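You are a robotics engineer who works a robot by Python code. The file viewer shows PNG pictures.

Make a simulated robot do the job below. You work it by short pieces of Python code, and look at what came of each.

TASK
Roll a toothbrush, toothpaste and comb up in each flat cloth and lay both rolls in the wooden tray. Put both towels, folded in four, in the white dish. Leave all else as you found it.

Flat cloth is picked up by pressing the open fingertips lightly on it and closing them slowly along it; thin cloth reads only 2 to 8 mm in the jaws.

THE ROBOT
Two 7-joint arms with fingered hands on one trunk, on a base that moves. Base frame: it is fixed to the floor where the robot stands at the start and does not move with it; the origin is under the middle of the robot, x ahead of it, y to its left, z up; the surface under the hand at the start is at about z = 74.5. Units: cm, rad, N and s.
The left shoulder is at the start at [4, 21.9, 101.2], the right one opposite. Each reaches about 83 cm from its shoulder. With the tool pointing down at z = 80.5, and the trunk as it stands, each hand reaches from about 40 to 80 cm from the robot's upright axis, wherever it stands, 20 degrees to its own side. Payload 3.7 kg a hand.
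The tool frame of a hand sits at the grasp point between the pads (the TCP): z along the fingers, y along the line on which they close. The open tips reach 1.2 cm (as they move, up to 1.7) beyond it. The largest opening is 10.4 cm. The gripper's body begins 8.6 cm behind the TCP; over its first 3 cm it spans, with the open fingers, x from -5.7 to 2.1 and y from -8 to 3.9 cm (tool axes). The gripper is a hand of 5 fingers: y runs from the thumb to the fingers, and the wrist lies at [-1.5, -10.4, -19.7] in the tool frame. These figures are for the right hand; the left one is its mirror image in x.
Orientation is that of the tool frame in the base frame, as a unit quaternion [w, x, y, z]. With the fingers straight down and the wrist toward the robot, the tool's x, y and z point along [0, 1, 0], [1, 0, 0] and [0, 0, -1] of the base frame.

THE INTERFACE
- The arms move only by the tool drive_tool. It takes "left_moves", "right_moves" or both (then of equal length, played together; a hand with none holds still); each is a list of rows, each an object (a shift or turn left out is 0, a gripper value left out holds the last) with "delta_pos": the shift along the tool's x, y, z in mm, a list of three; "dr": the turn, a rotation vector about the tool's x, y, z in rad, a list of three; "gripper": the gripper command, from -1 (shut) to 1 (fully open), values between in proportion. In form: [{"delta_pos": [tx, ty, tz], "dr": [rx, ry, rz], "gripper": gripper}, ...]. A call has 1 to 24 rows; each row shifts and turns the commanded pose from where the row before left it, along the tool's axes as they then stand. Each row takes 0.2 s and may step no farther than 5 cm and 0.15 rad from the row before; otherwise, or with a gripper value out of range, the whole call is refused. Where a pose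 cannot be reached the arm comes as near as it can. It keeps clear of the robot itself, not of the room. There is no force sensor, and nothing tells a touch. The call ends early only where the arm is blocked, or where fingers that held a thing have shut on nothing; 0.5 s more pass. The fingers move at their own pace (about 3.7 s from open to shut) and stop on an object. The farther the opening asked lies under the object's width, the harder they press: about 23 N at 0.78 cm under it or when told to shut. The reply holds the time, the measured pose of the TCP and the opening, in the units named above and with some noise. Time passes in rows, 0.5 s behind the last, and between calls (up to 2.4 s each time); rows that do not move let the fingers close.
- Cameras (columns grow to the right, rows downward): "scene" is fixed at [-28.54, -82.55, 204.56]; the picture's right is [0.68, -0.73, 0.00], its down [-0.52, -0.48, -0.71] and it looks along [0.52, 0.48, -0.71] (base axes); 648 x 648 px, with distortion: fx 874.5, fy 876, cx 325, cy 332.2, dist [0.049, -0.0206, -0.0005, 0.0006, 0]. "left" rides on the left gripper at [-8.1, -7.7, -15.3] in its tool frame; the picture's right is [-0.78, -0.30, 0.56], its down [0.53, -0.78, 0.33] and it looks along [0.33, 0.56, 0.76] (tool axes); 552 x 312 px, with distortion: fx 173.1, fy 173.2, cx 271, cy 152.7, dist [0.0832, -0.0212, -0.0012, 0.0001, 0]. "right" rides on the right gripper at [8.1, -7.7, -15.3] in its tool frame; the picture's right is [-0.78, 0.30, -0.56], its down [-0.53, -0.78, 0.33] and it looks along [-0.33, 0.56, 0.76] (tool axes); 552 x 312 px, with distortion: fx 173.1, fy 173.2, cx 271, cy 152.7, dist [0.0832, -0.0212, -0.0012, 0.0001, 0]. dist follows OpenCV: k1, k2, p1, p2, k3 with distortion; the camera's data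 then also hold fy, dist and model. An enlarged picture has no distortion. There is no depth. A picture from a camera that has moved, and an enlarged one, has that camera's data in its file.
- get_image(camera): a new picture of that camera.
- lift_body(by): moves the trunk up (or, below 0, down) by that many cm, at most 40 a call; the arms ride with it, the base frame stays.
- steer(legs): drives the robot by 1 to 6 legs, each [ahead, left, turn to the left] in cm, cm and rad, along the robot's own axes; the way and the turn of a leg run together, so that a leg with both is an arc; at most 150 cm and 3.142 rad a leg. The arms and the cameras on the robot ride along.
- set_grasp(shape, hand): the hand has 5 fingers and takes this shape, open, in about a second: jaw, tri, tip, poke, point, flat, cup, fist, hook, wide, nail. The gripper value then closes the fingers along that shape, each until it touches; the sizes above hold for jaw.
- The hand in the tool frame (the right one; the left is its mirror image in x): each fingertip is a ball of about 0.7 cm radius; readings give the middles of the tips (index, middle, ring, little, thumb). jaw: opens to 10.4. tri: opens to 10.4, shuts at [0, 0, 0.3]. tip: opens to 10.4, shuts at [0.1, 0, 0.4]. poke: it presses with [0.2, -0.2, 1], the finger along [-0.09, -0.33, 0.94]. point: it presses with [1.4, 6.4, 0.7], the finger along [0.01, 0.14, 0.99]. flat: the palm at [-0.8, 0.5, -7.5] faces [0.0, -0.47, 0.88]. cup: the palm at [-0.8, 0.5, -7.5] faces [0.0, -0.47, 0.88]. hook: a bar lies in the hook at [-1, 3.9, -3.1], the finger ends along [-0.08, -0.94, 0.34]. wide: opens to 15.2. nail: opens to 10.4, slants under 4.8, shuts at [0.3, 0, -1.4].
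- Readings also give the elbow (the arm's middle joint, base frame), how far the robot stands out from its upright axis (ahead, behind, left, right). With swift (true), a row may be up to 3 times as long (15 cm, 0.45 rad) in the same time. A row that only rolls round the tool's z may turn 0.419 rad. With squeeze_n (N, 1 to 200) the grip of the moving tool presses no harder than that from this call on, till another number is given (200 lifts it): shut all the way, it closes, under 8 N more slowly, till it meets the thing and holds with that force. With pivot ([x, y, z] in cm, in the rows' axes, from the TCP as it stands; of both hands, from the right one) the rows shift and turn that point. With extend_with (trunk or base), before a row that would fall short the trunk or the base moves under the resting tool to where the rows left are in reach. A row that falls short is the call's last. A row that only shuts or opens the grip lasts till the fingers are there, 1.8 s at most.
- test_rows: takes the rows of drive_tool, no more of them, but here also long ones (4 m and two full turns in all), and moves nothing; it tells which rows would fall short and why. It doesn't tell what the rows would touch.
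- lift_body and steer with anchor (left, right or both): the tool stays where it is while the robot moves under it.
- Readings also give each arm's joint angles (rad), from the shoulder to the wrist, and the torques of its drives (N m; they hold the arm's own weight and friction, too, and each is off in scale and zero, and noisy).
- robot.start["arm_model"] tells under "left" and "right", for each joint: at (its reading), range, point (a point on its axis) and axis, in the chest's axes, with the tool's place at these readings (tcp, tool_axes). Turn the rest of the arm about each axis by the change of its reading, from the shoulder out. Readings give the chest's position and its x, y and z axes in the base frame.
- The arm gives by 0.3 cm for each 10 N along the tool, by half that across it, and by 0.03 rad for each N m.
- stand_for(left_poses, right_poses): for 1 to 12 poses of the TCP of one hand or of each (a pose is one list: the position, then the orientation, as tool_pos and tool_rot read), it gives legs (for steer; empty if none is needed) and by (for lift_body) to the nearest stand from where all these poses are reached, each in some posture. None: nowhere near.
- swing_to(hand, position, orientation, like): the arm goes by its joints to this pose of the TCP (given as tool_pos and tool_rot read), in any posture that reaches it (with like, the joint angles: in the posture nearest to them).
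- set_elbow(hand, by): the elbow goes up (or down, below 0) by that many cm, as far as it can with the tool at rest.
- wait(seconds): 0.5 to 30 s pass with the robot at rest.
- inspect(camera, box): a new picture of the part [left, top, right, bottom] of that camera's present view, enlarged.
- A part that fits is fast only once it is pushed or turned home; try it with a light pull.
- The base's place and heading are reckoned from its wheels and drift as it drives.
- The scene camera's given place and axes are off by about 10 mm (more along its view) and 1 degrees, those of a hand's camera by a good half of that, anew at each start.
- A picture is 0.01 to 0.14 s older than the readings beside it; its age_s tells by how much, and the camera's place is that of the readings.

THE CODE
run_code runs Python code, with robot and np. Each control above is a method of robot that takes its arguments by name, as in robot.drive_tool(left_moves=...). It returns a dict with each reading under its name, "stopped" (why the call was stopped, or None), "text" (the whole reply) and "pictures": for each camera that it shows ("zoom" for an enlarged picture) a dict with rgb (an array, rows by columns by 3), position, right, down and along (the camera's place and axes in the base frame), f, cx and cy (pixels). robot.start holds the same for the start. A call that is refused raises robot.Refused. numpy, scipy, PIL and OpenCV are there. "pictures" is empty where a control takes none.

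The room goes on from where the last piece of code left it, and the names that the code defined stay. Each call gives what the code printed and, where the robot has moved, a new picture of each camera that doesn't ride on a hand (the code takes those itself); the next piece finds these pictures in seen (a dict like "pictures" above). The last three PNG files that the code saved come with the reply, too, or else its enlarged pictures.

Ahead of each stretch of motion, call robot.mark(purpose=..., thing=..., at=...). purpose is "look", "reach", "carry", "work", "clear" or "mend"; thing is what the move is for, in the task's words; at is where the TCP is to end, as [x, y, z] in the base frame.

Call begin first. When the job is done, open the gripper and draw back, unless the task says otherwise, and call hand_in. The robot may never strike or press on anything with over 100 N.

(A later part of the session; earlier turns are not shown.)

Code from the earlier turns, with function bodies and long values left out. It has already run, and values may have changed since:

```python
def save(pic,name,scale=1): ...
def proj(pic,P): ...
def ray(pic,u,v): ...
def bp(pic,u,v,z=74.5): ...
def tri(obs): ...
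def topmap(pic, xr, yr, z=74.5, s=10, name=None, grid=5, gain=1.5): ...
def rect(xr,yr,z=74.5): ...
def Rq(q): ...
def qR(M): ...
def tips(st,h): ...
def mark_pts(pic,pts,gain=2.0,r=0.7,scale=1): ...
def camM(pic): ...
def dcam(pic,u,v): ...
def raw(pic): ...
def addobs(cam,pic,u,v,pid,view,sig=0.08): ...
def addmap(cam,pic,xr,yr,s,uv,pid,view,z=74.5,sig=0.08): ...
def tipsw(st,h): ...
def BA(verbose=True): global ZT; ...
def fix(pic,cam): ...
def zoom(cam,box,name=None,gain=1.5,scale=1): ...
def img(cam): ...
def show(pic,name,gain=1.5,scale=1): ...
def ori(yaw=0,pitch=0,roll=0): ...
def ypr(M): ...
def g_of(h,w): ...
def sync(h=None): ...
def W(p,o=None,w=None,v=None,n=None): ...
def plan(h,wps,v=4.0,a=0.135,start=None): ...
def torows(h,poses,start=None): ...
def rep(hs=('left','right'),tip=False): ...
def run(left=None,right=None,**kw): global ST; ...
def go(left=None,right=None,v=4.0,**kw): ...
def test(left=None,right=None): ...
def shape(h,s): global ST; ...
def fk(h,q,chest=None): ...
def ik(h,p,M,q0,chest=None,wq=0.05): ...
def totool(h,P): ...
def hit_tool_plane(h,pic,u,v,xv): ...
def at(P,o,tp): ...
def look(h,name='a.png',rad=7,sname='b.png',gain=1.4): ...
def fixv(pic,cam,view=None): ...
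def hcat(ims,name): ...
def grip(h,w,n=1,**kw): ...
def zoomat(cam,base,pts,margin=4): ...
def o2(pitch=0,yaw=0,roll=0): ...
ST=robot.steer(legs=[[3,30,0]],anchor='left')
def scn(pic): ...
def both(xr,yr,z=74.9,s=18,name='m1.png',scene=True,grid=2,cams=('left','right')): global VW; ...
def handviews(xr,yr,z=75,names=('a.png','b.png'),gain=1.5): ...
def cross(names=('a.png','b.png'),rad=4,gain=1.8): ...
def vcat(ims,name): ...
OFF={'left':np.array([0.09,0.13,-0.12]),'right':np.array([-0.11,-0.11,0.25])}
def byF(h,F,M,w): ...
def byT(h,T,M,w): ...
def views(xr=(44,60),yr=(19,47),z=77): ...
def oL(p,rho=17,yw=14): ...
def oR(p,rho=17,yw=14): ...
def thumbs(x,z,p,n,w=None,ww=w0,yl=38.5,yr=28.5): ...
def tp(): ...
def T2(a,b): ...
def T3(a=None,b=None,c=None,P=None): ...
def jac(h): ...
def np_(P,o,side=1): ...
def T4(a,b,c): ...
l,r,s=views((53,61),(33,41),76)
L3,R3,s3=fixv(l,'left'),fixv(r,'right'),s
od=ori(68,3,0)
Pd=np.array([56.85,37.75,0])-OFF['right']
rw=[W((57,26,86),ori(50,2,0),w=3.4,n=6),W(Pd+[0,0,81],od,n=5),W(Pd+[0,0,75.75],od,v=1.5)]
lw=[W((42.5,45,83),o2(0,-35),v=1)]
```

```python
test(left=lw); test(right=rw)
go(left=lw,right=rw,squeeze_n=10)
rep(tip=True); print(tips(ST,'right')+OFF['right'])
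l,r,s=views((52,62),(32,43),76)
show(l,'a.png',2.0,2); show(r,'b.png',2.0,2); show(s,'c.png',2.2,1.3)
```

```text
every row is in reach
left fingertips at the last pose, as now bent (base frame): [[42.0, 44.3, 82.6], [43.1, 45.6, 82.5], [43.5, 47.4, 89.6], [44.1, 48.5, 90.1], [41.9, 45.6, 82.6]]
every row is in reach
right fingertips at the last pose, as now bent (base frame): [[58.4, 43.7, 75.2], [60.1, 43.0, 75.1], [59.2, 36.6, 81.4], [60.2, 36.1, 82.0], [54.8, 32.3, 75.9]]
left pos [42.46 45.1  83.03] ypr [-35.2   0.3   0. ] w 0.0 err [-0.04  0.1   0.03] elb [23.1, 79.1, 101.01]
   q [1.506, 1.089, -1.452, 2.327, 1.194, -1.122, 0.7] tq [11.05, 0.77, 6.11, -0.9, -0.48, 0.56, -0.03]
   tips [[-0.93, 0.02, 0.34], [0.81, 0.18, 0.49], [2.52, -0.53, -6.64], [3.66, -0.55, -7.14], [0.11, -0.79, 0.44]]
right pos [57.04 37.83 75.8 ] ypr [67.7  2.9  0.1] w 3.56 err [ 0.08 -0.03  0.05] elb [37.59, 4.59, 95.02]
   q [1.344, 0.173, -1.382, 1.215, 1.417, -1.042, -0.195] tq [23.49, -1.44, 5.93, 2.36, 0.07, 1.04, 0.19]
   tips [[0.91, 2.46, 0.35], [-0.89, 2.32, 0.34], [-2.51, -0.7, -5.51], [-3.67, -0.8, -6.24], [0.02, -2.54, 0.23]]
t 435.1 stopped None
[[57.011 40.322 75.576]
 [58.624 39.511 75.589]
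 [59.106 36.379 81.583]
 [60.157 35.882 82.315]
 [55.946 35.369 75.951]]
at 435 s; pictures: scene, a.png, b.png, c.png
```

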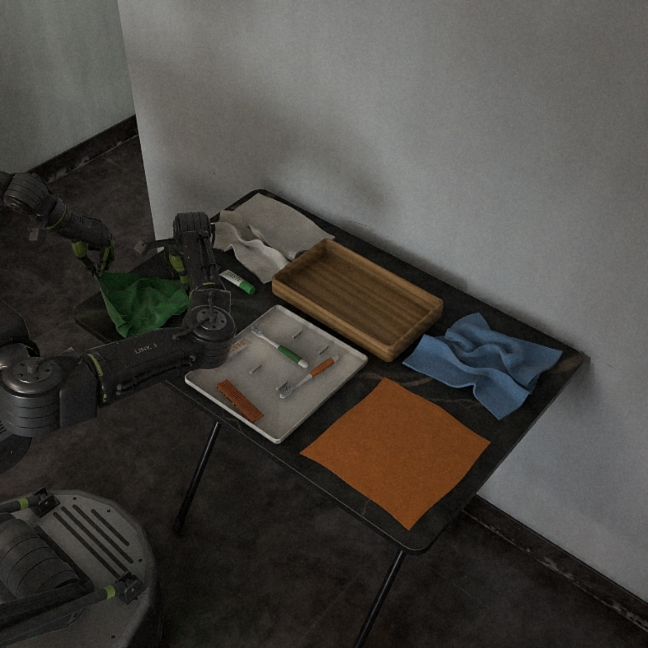

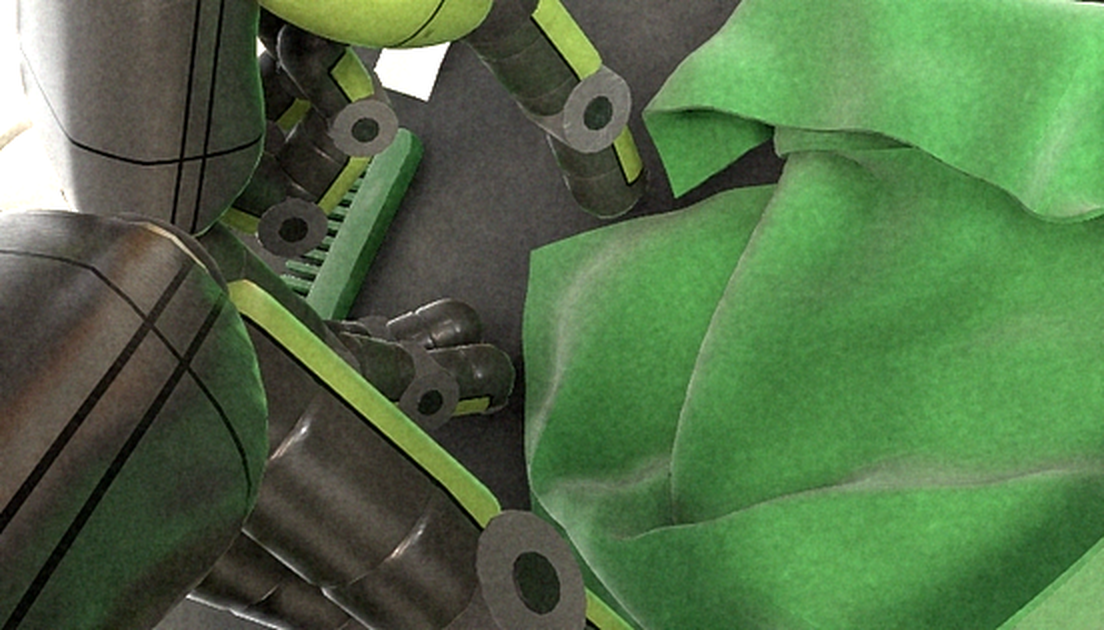

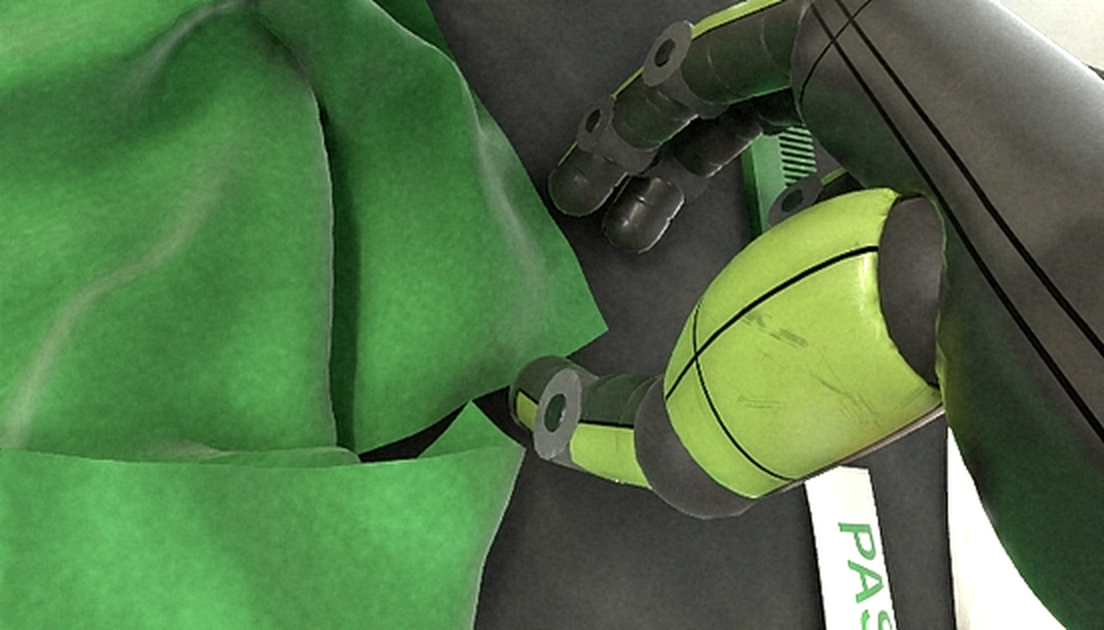

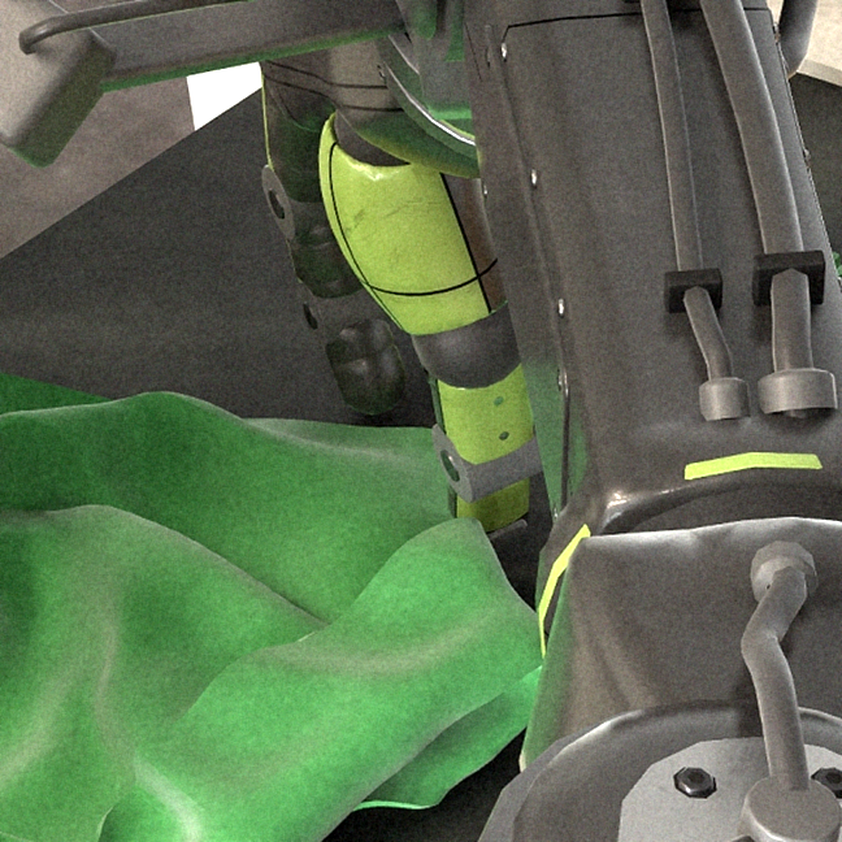

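```python
L3,R3,s3=fixv(l,'left'),fixv(r,'right'),s
for nm,uv in (('D',(607,328)),('le1',(560,240)),('le2',(505,155)),('fe1',(510,385)),('fe2',(440,420))): print(nm,bp(R3,uv[0]/2,uv[1]/2,75.1).round(2))
print('D',T4((531,252),(607,328),None))
```

```text
D [58.25 37.26 75.1 ]
le1 [56.93 39.18 75.1 ]
le2 [55.4  40.98 75.1 ]
fe1 [55.67 35.83 75.1 ]
fe2 [54.07 35.06 75.1 ]
D (array([57.49, 37.  , 75.95]), array([0.13, 0.13]))
at 435 s; pictures: none, as the robot has not moved
```

```python
od=ori(66,-0.5,0); Pd=np.array([55.65,38.35,0])
go(right=[W(Pd+[0.9,-0.3,76.7],od,w=3.0,n=1),W(Pd+[0,0,76.5],od,n=1),W(Pd+[0,0,75.4],od,n=2)])
print(ST['right_tool_pos'],ST['right_joint torques'],ST['right_grip_width'])
grip('right',0,n=2)
print(ST['right_tool_pos'],ST['right_joint torques'],ST['right_grip_width'])
go(right=[W(Pd+[0,0,79.5],od,v=1.0)])
print(ST['right_grip_width'])
l,r,s=views((48,62),(30,44),77)
show(l,'a.png',2.0,2); show(r,'b.png',2.0,2); show(s,'c.png',2.2,1.3)
```

```text
[55.73, 38.4, 75.71] [20.78, -1.81, 5.09, 1.26, 0.01, 0.52, 0.07] 2.9
[55.73, 38.44, 75.77] [19.68, -1.03, 4.31, 1.28, -0.14, 0.34, 0.1] 0.0
0.0
at 441 s; pictures: scene, a.png, b.png, c.png
```

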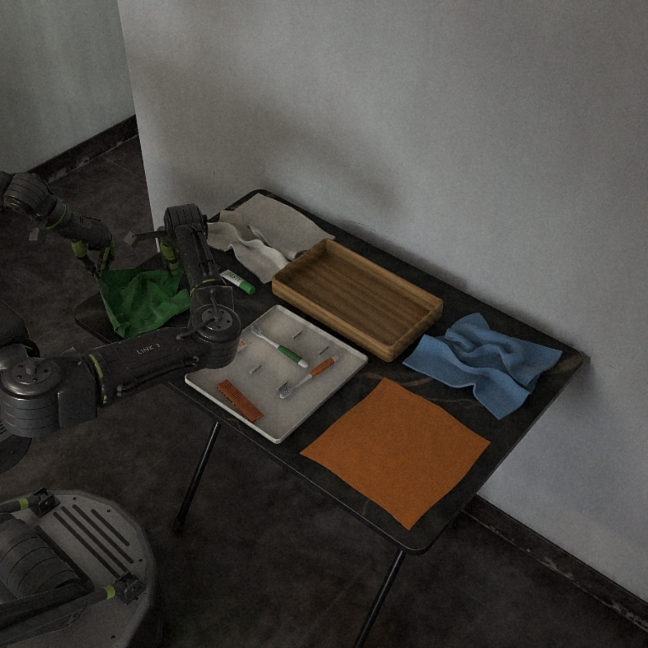

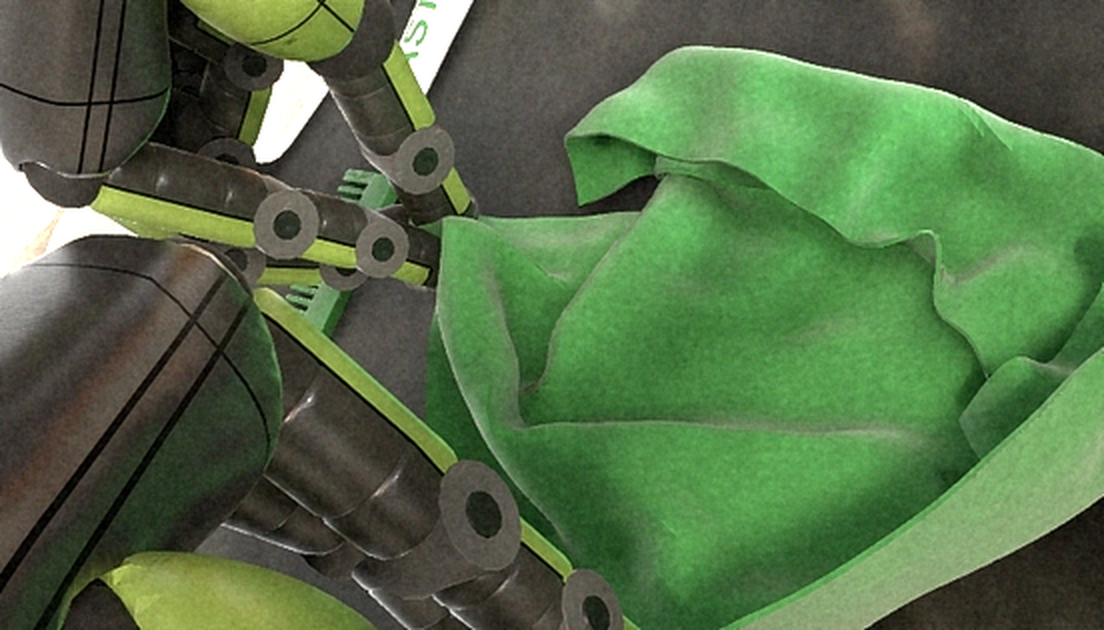

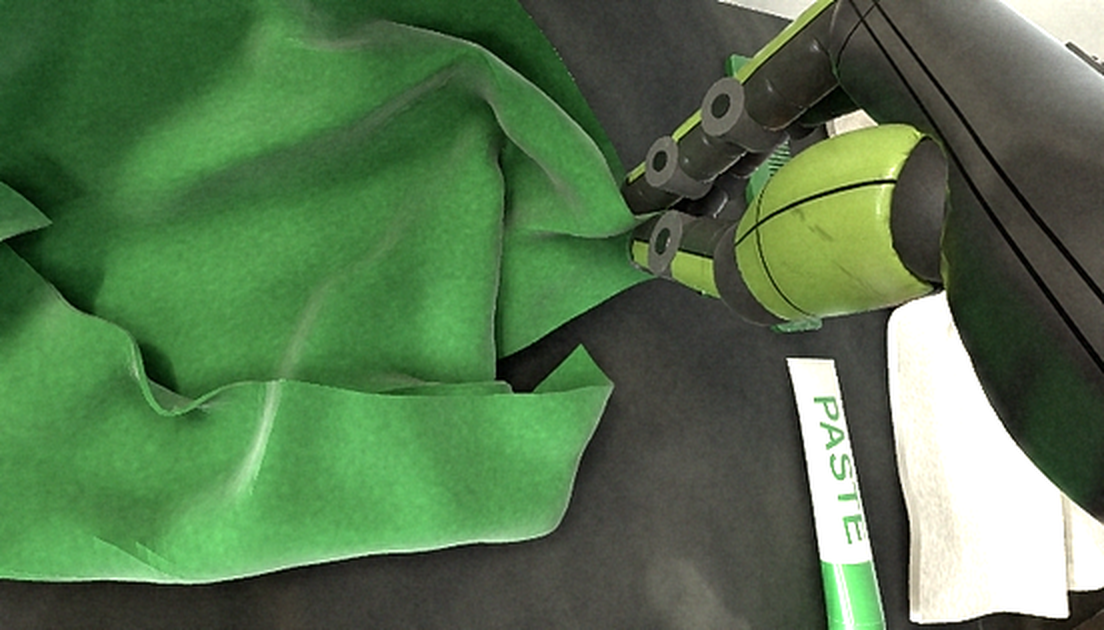

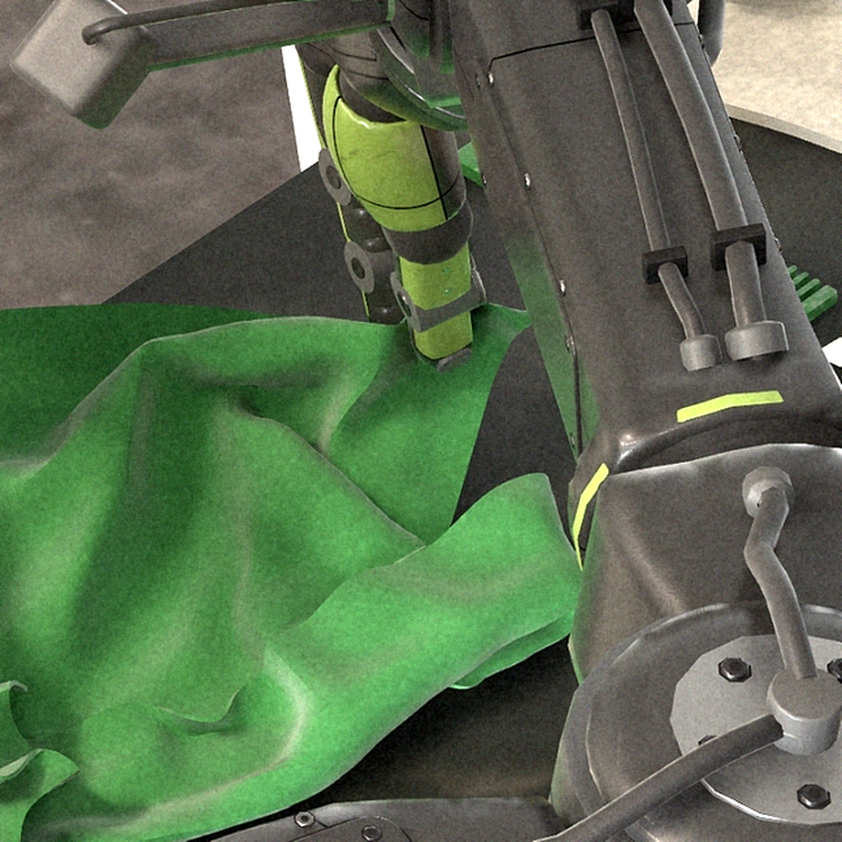

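```python
robot.mark(purpose='mend',thing='green cloth',at=[57,34.5,103])
lw=[W((47,45.2,92),o2(0,-35),n=7),W((56.5,45.2,103),o2(0,-35),n=8)]
rw=[W((55,29,92),o2(0,42),n=7),W((56.5,24.2,102.7),o2(0,18),n=8)]
test(left=lw+[W((61.5,45.2,99),o2(0,-35)),W((38.5,45.2,77),o2(0,-35))],right=rw+[W((61.5,24.2,99),o2(0,18)),W((38.5,24.2,77),o2(0,18))])
go(left=lw,right=rw)
rep()
show(scn(zoomat('scene',scn(img('scene')),rect((44,68),(20,50),90))),'c.png',2,1.3)
show(img('left'),'a.png',1.6,2); show(img('right'),'b.png',1.6,2)
```

```text
every row is in reach
left fingertips at the last pose, as now bent (base frame): [[38.0, 44.6, 76.6], [39.1, 45.9, 76.5], [39.5, 47.6, 83.6], [40.1, 48.7, 84.1], [37.9, 45.9, 76.6]]
right fingertips at the last pose, as now bent (base frame): [[38.4, 25.1, 76.6], [39.1, 23.6, 76.5], [38.9, 21.7, 83.6], [39.1, 20.5, 84.0], [37.6, 23.9, 76.6]]
left pos [ 56.45  44.9  103.1 ] ypr [-35.6  -0.   -0.4] w 0.0 err [-0.05 -0.3   0.1 ] elb [30.8, 71.19, 109.39]
   q [1.861, 0.71, -1.297, 1.517, 1.63, -1.41, 0.244] tq [16.56, 1.44, 5.75, -2.94, -1.41, -0.4, -0.34]
right pos [ 56.53  24.45 102.89] ypr [17.9 -0.1  0.3] w 0.0 err [0.03 0.25 0.19] elb [34.8, -4.1, 110.31]
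   q [1.852, 0.454, -1.272, 1.534, 1.356, -1.534, 0.77] tq [22.07, 3.11, 4.98, -1.6, -1.39, -1.11, -0.09]
t 444.0 stopped None
at 446 s; pictures: scene, c.png, a.png, b.png
```

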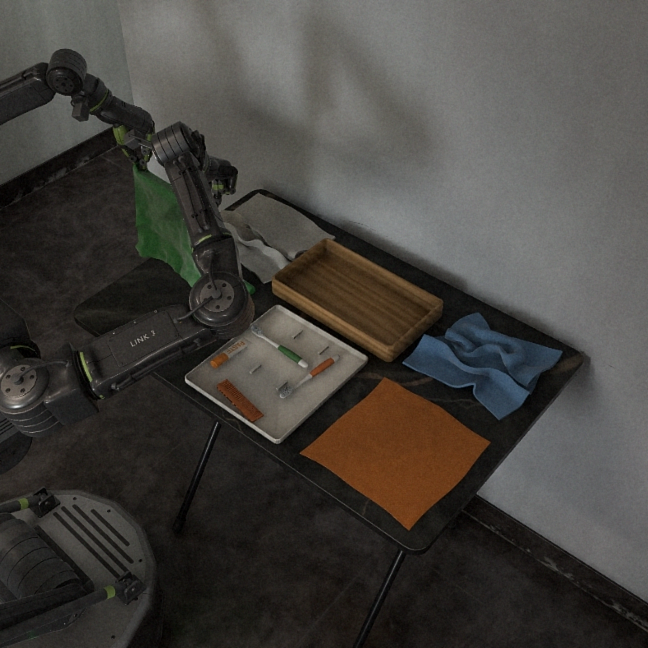

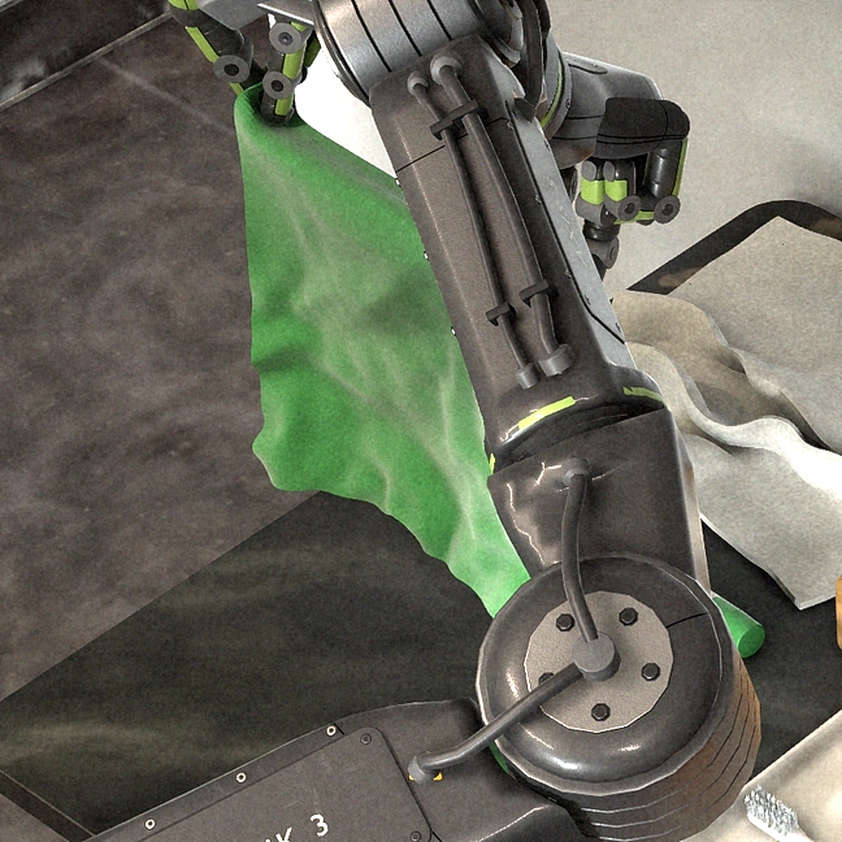

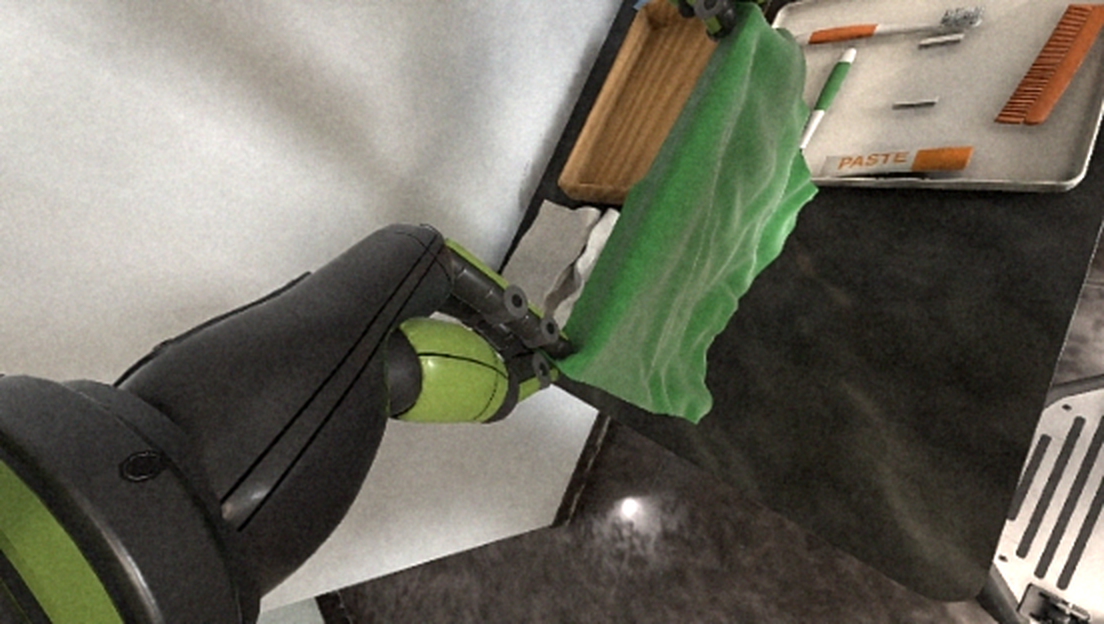

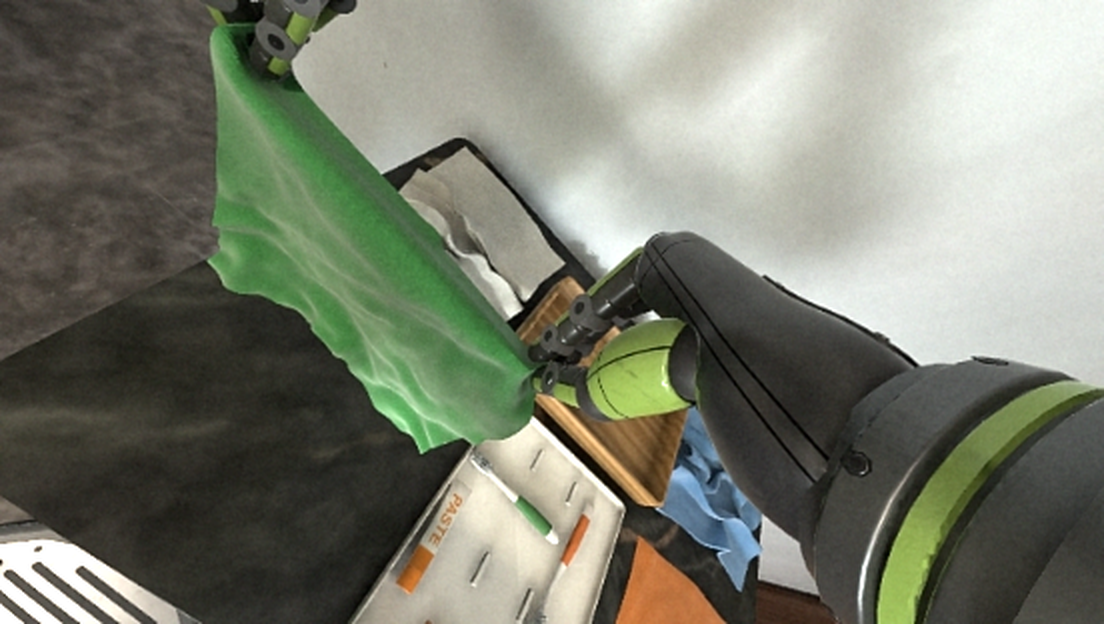

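```python
Lf=fixv(img('left'),'left'); Rf=fixv(img('right'),'right')
print(tri([(Lf,697/2,421/2),(Rf,208/2,262/2)]))
print(tri([(Lf,818/2,190/2),(Rf,420/2,452/2)]))
```

```text
(array([52.117, 44.233, 85.781]), [0.36550358072322564, 0.3655035807232188])
(array([52.219, 22.916, 85.532]), [0.017289879116733572, 0.01728987911674201])
at 446 s; pictures: none, as the robot has not moved
```

```python
Sz=scn(zoomat('scene',scn(img('scene')),rect((44,68),(20,50),90)))
print(tri([(Lf,697/2,421/2),(Sz,275/1.3,490/1.3)]),tri([(Rf,208/2,262/2),(Sz,275/1.3,490/1.3)]))
print(tri([(Lf,710/2,405/2),(Sz,254/1.3,450/1.3)]))
show(zoom('left',[260,0,420,220]),'a.png',1.7,2); show(zoom('right',[90,0,290,240]),'b.png',1.7,2)
print(Lf['position'],Rf['position'])
```

```text
(array([53.486, 44.471, 80.832]), [0.048686583718313706, 0.048686583718308814]) (array([53.49 , 46.166, 79.847]), [0.878761525222515, 0.8787615252225063])
(array([51.918, 42.755, 85.428]), [0.3204690564354875, 0.32046905643548246])
[ 45.758  43.031 117.749] [ 45.752  29.897 118.537]
at 446 s; pictures: a.png, b.png
```

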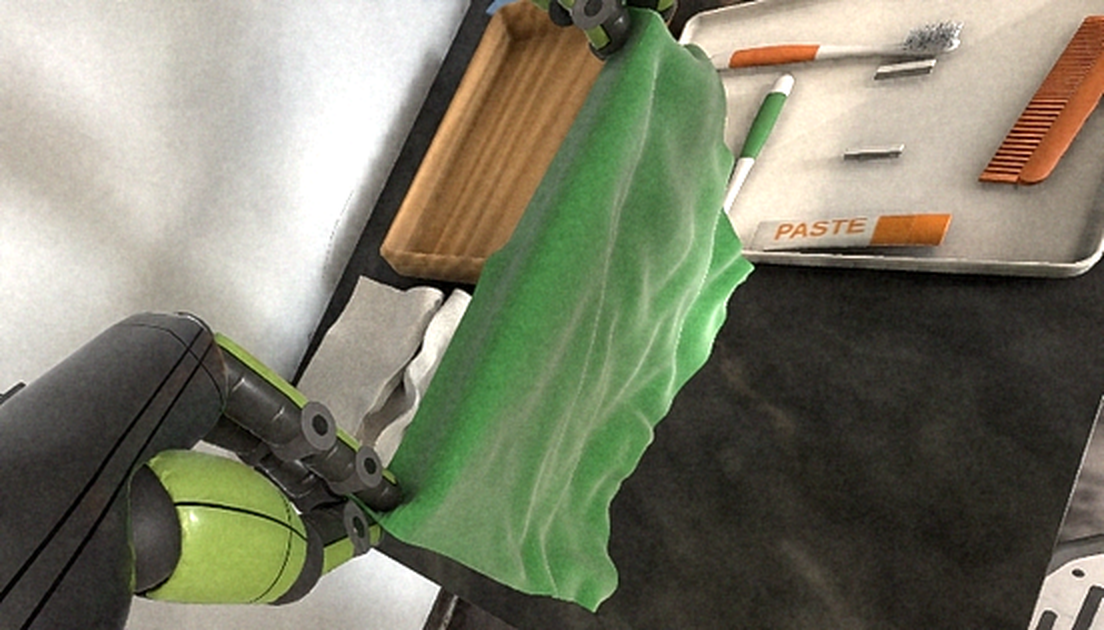

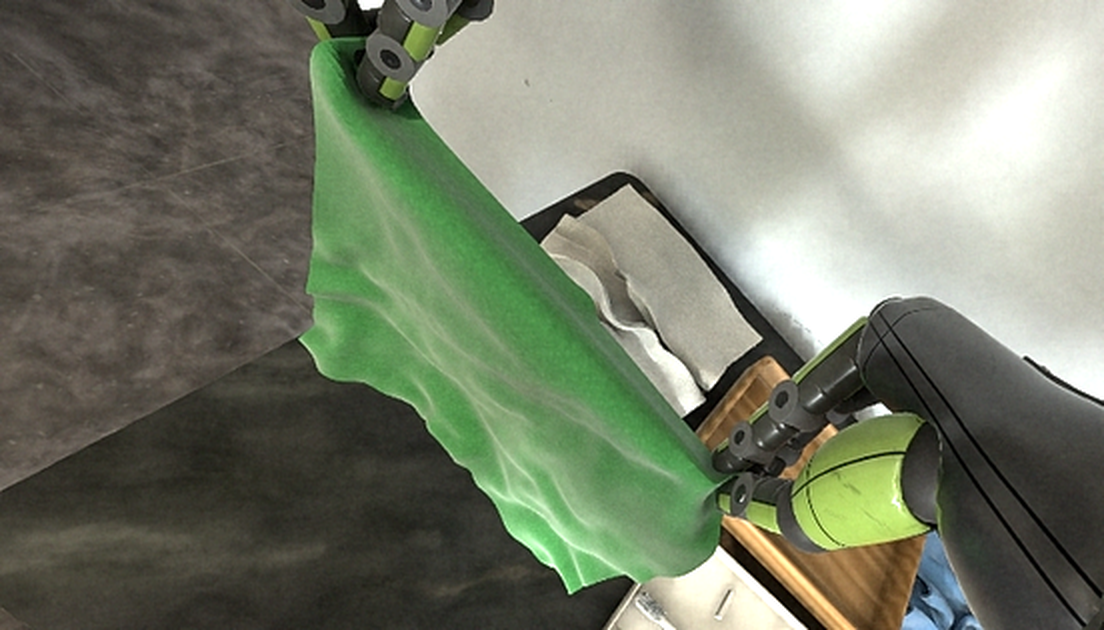

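```python
robot.mark(purpose='mend',thing='green cloth',at=[62,34.3,98.5])
go(left=[W((62,44.1,99),o2(0,-35),n=6)],right=[W((62,24.5,98.7),o2(0,18),n=6)])
rep()
Sz=scn(zoomat('scene',scn(img('scene')),rect((48,70),(20,50),86))); show(Sz,'c.png',2,1.3)
Lz=zoom('left',[200,0,440,260]); Rz=zoom('right',[60,0,300,260]); show(Lz,'a.png',1.7,2); show(Rz,'b.png',1.7,2)
```

```text
left pos [62.   44.09 99.03] ypr [-35.3   0.1  -0.2] w 0.0 err [ 0.   -0.01  0.03] elb [33.21, 68.48, 107.61]
   q [1.773, 0.609, -1.319, 1.332, 1.566, -1.323, 0.138] tq [17.9, 0.15, 6.36, -1.35, -0.39, 0.64, -0.07]
right pos [62.1  24.49 98.7 ] ypr [18.   0.1 -0.1] w 0.0 err [ 0.1  -0.01  0.  ] elb [36.2, -2.2, 107.99]
   q [1.765, 0.391, -1.307, 1.356, 1.279, -1.422, 0.649] tq [22.84, 0.5, 5.85, 0.05, -0.66, 0.67, 0.14]
t 447.9 stopped None
at 450 s; pictures: scene, c.png, a.png, b.png
```

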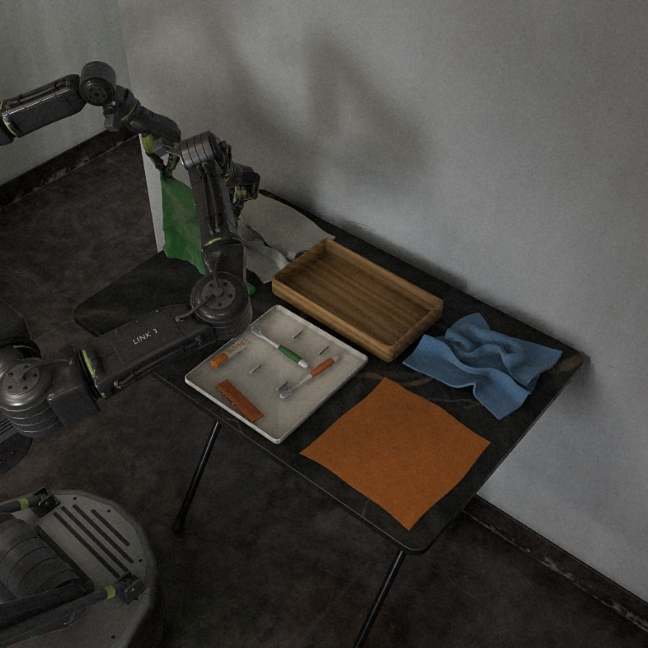

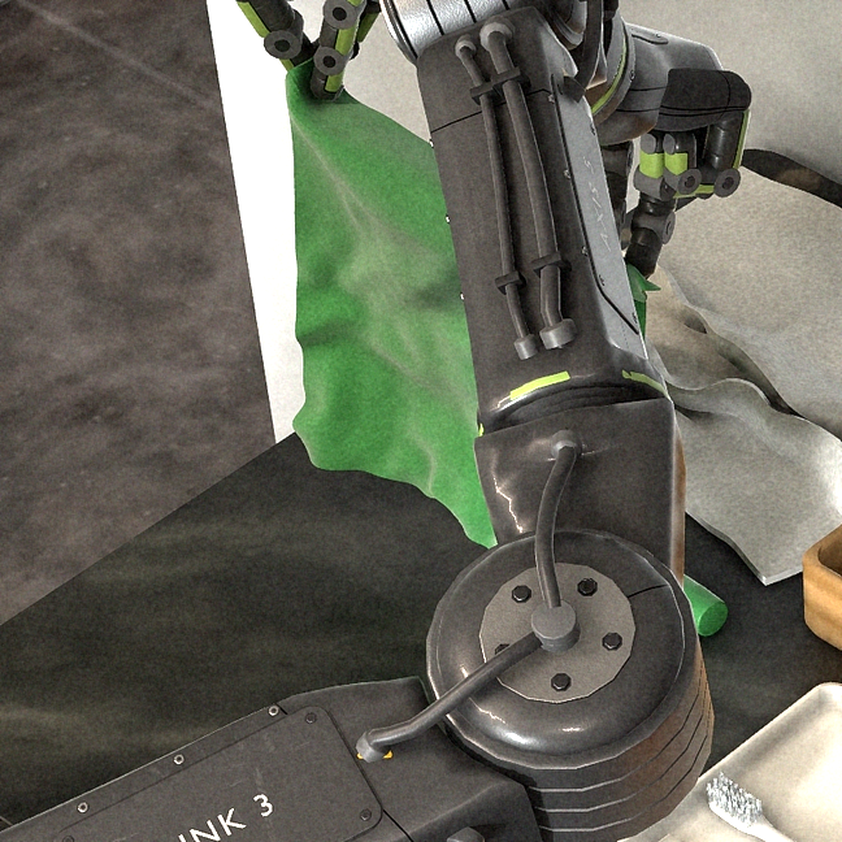

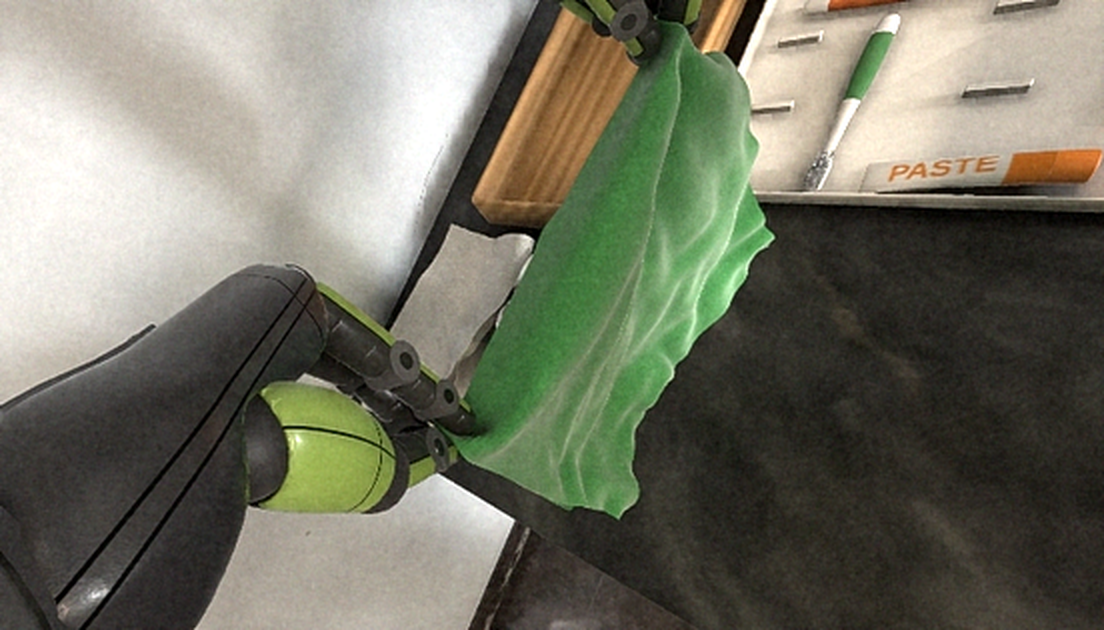

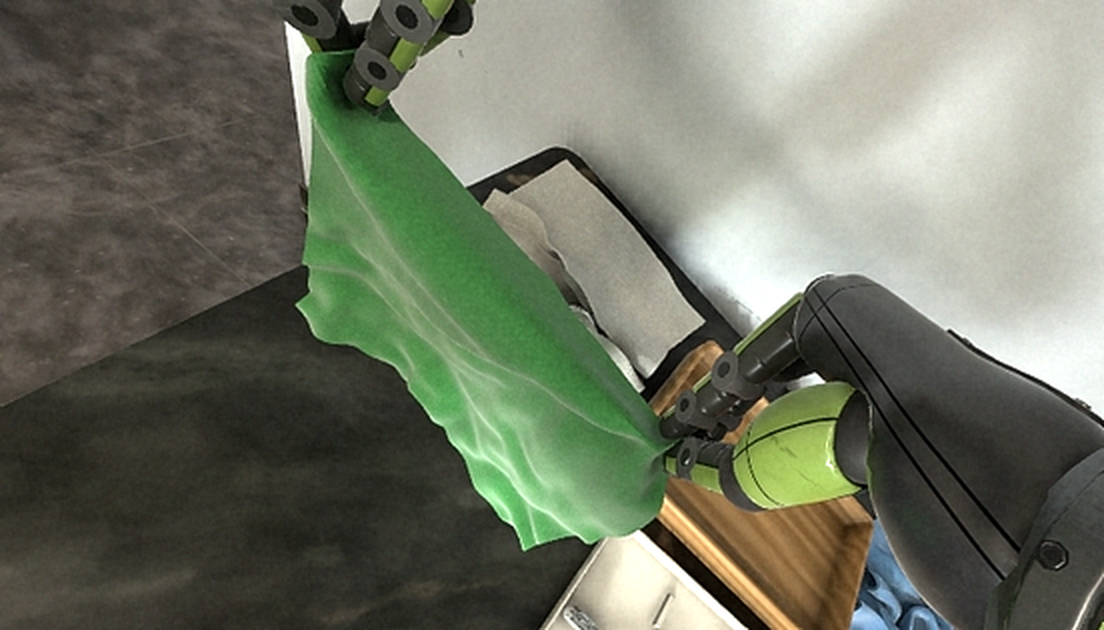

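```python
Lq=fixv(zoom('left',[200,0,440,260]),'left'); Rq_=fixv(zoom('right',[60,0,300,260]),'right')
Lq=fixv(Lz,'left'); Rq_=fixv(Rz,'right')
print(tri([(Lq,620/2,518/2),(Rq_,296/2,305/2)]))
print(tri([(Lq,620/2,518/2),(Sz,295/1.3,432/1.3)]),tri([(Rq_,296/2,305/2),(Sz,295/1.3,432/1.3)]))
print(tri([(Lq,637/2,495/2),(Sz,315/1.3,467/1.3)]),tri([(Rq_,320/2,340/2),(Sz,315/1.3,467/1.3)]))
print(tri([(Lq,774/2,238/2),(Rq_,524/2,550/2)]))
```

```text
(array([58.471, 44.438, 81.128]), [0.02192946414265436, 0.02192946414267031])
(array([58.787, 44.624, 79.132]), [0.1074324430396266, 0.10743244303962866]) (array([59.185, 45.586, 78.299]), [0.1110907878212323, 0.11109078782122374])
(array([58.468, 42.691, 78.351]), [0.2642211692059843, 0.26422116920599276]) (array([58.562, 43.039, 77.979]), [0.13699282714678215, 0.13699282714679203])
(array([57.538, 22.903, 81.223]), [0.10576593127117205, 0.10576593127115438])
at 450 s; pictures: 898_zoom.png, 899_zoom.png
```

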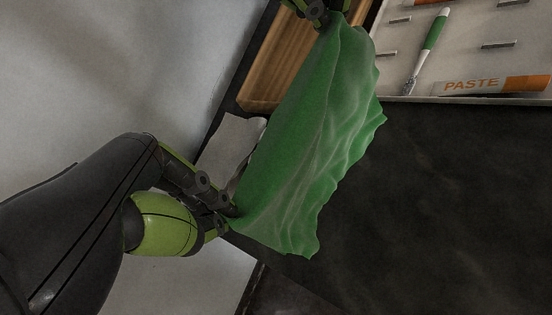

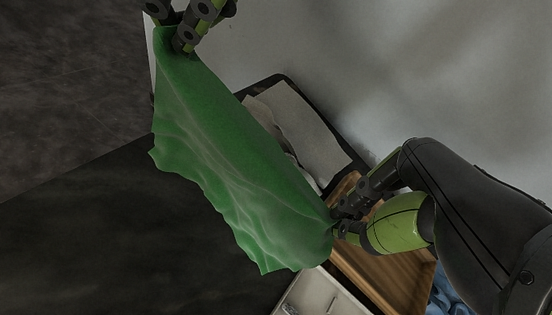

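```python
robot.mark(purpose='mend',thing='green cloth',at=[41.5,34.3,77])
pth=[(65.8,96.2,3),(62.5,95.0,3),(52,86.5,6),(43,79.3,6),(41.2,77.2,3)]
go(left=[W((x,44.2,z),o2(0,-35),n=n) for x,z,n in pth],right=[W((x,24.4,z-0.3),o2(0,18),n=n) for x,z,n in pth])
rep()
both((34,70),(18,50),z=75.2,s=16,name='m1.png')
show(img('left'),'a.png',1.6,2); show(img('right'),'b.png',1.6,2)
```

```text
left pos [41.13 44.32 77.24] ypr [-35.1   0.2   0.2] w 0.0 err [-0.07  0.12  0.04] elb [23.21, 78.92, 98.3]
   q [1.365, 1.077, -1.531, 2.36, 0.955, -1.056, 0.794] tq [10.9, 1.75, 5.71, -0.34, -0.46, 0.08, -0.15]
right pos [41.25 24.42 76.9 ] ypr [18.1  0.1  0.2] w 0.0 err [0.05 0.02 0.  ] elb [32.61, -9.68, 96.51]
   q [1.374, 0.658, -1.571, 2.325, 0.742, -1.452, 1.384] tq [16.66, 1.29, 5.35, 1.39, -0.63, -0.25, 0.07]
t 454.2 stopped None
at 454 s; pictures: scene, m1.png, a.png, b.png
```

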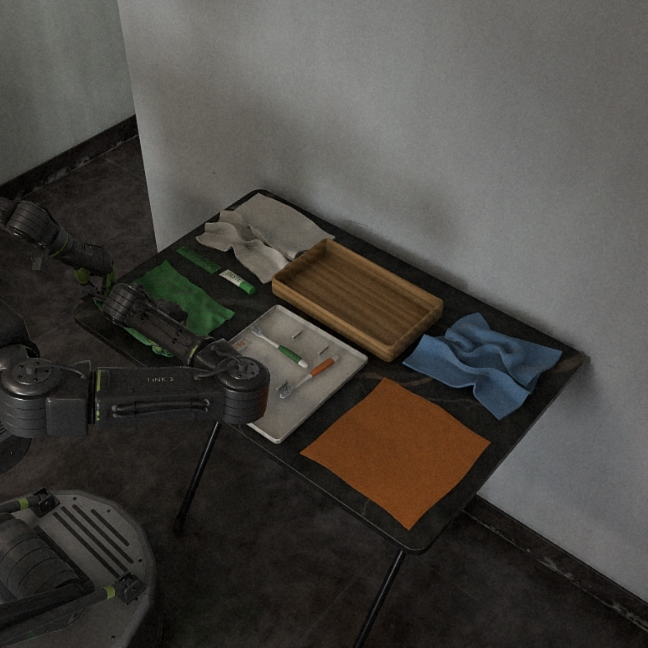

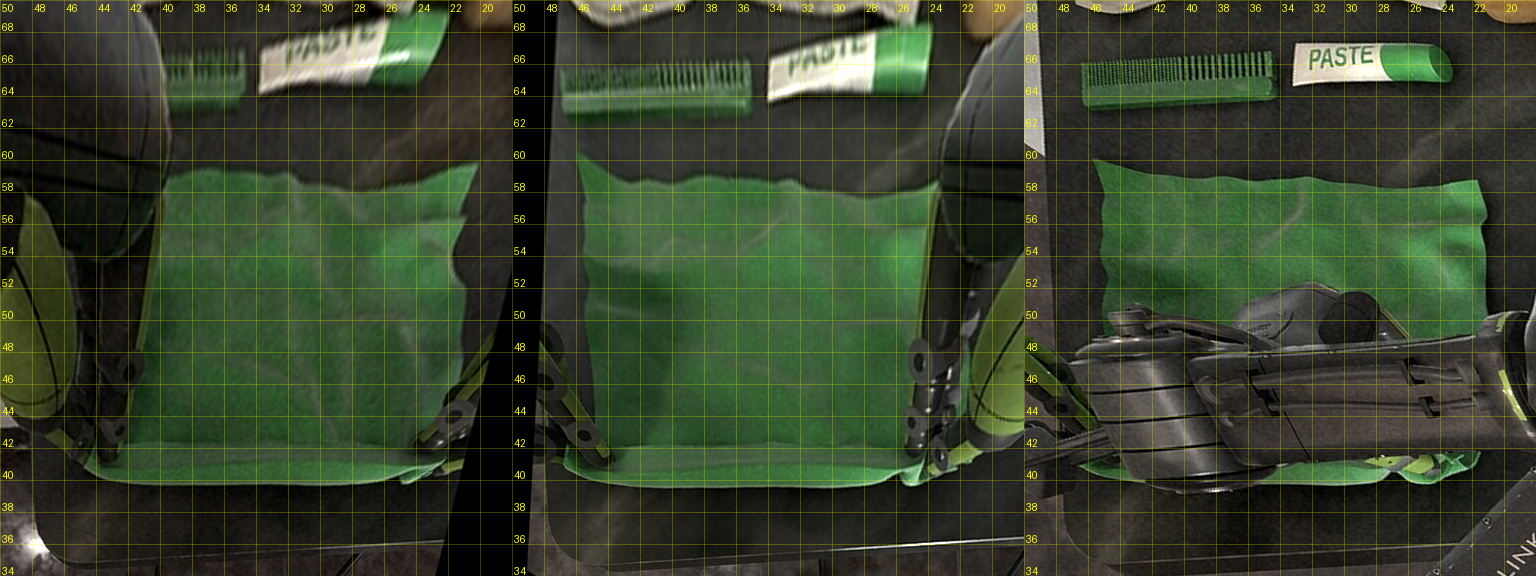

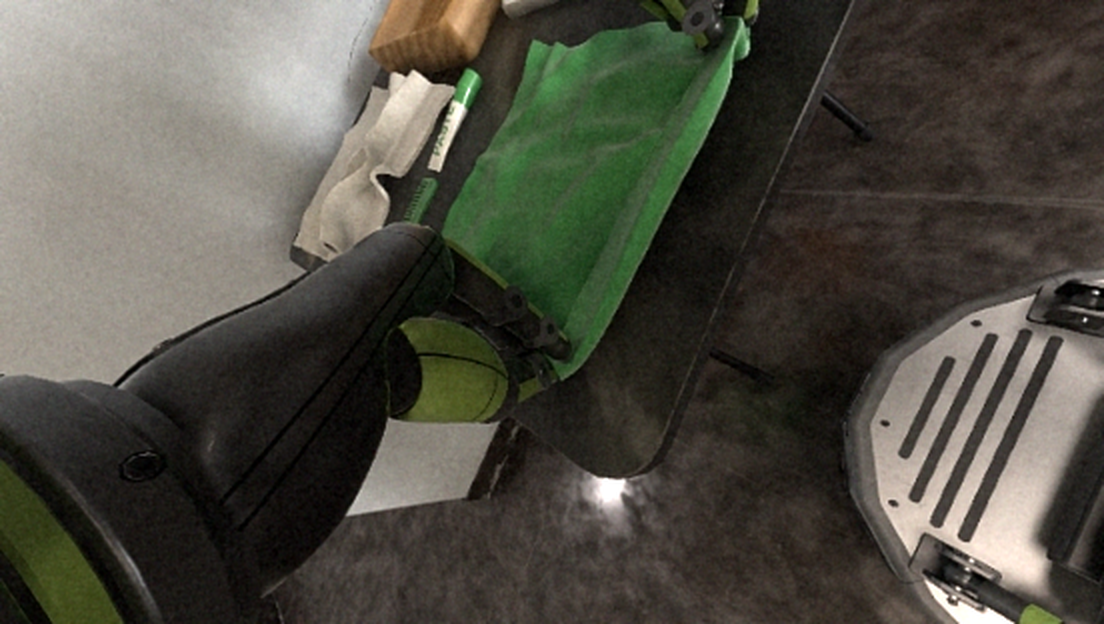

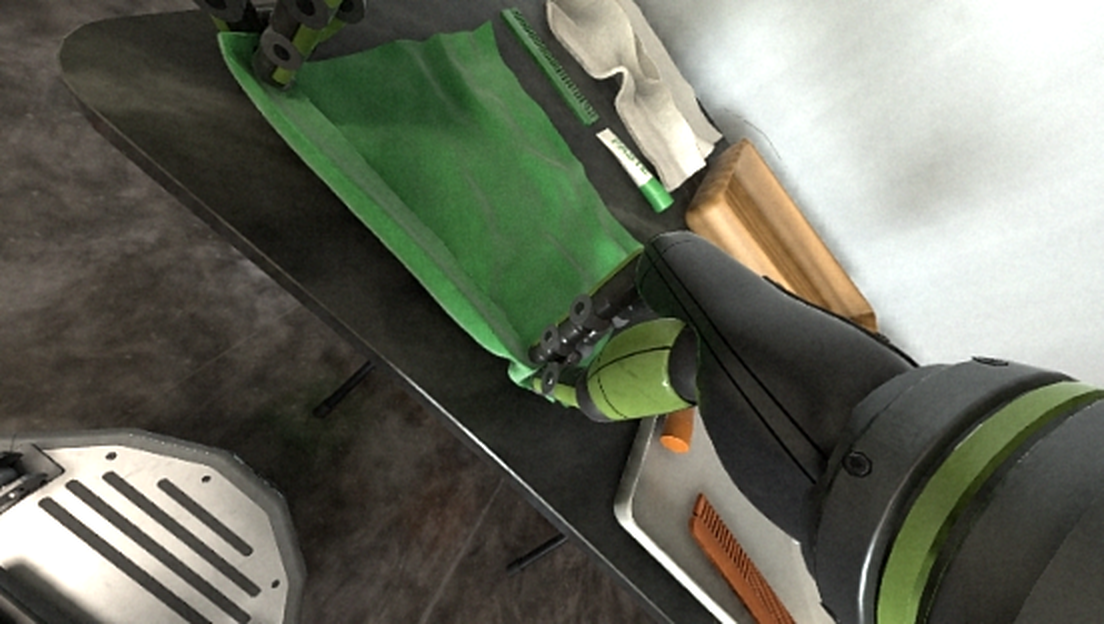

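```python
robot.mark(purpose='clear',thing='green cloth',at=[44,34,84])
go(left=[W(None,w=3.0,n=6),W((41.3,44.6,81),None,v=1.5),W((50,45,88),o2(0,-15))],right=[W(None,w=3.0,n=6),W((41.3,24.0,81),None,v=1.5),W((52,10,85),o2(0,5))])
shape('left','nail'); shape('right','nail')
robot.mark(purpose='reach',thing='green toothbrush',at=[58.3,5.3,74.3])
o0=o2(0,0)
go(left=[W((60,43,86),o2(0,-5),w=3.7,n=10)],right=[W(np_((58.3,5.3,80),o0),o0,w=2.8,n=8),W(np_((58.3,5.3,77.8),o0),o0,n=4)],squeeze_n=8)
rep()
both((52,66),(-4,18),z=75.55,s=26,name='a.png',cams=('right',))
both((34,70),(18,50),z=75.2,s=18,name='b.png',cams=('left',))
```

```text
left pos [59.95 43.09 85.96] ypr [-5.1  0.3  0.1] w 3.74 err [-0.05  0.09 -0.04] elb [33.1, 69.57, 102.41]
   q [1.59, 0.651, -1.463, 1.689, 1.072, -1.318, 0.988] tq [17.0, 0.61, 7.13, -0.78, -0.72, 0.41, -0.05]
right pos [58.29  5.1  76.3 ] ypr [0.2 0.  0. ] w 2.81 err [-0.01  0.05 -0.1 ] elb [26.39, -16.5, 97.61]
   q [1.354, 0.949, -1.461, 1.78, 0.918, -1.115, 0.956] tq [18.01, 0.78, 6.63, 0.87, -0.64, 0.66, 0.18]
t 463.6 stopped None
at 464 s; pictures: scene, a.png, b.png
```

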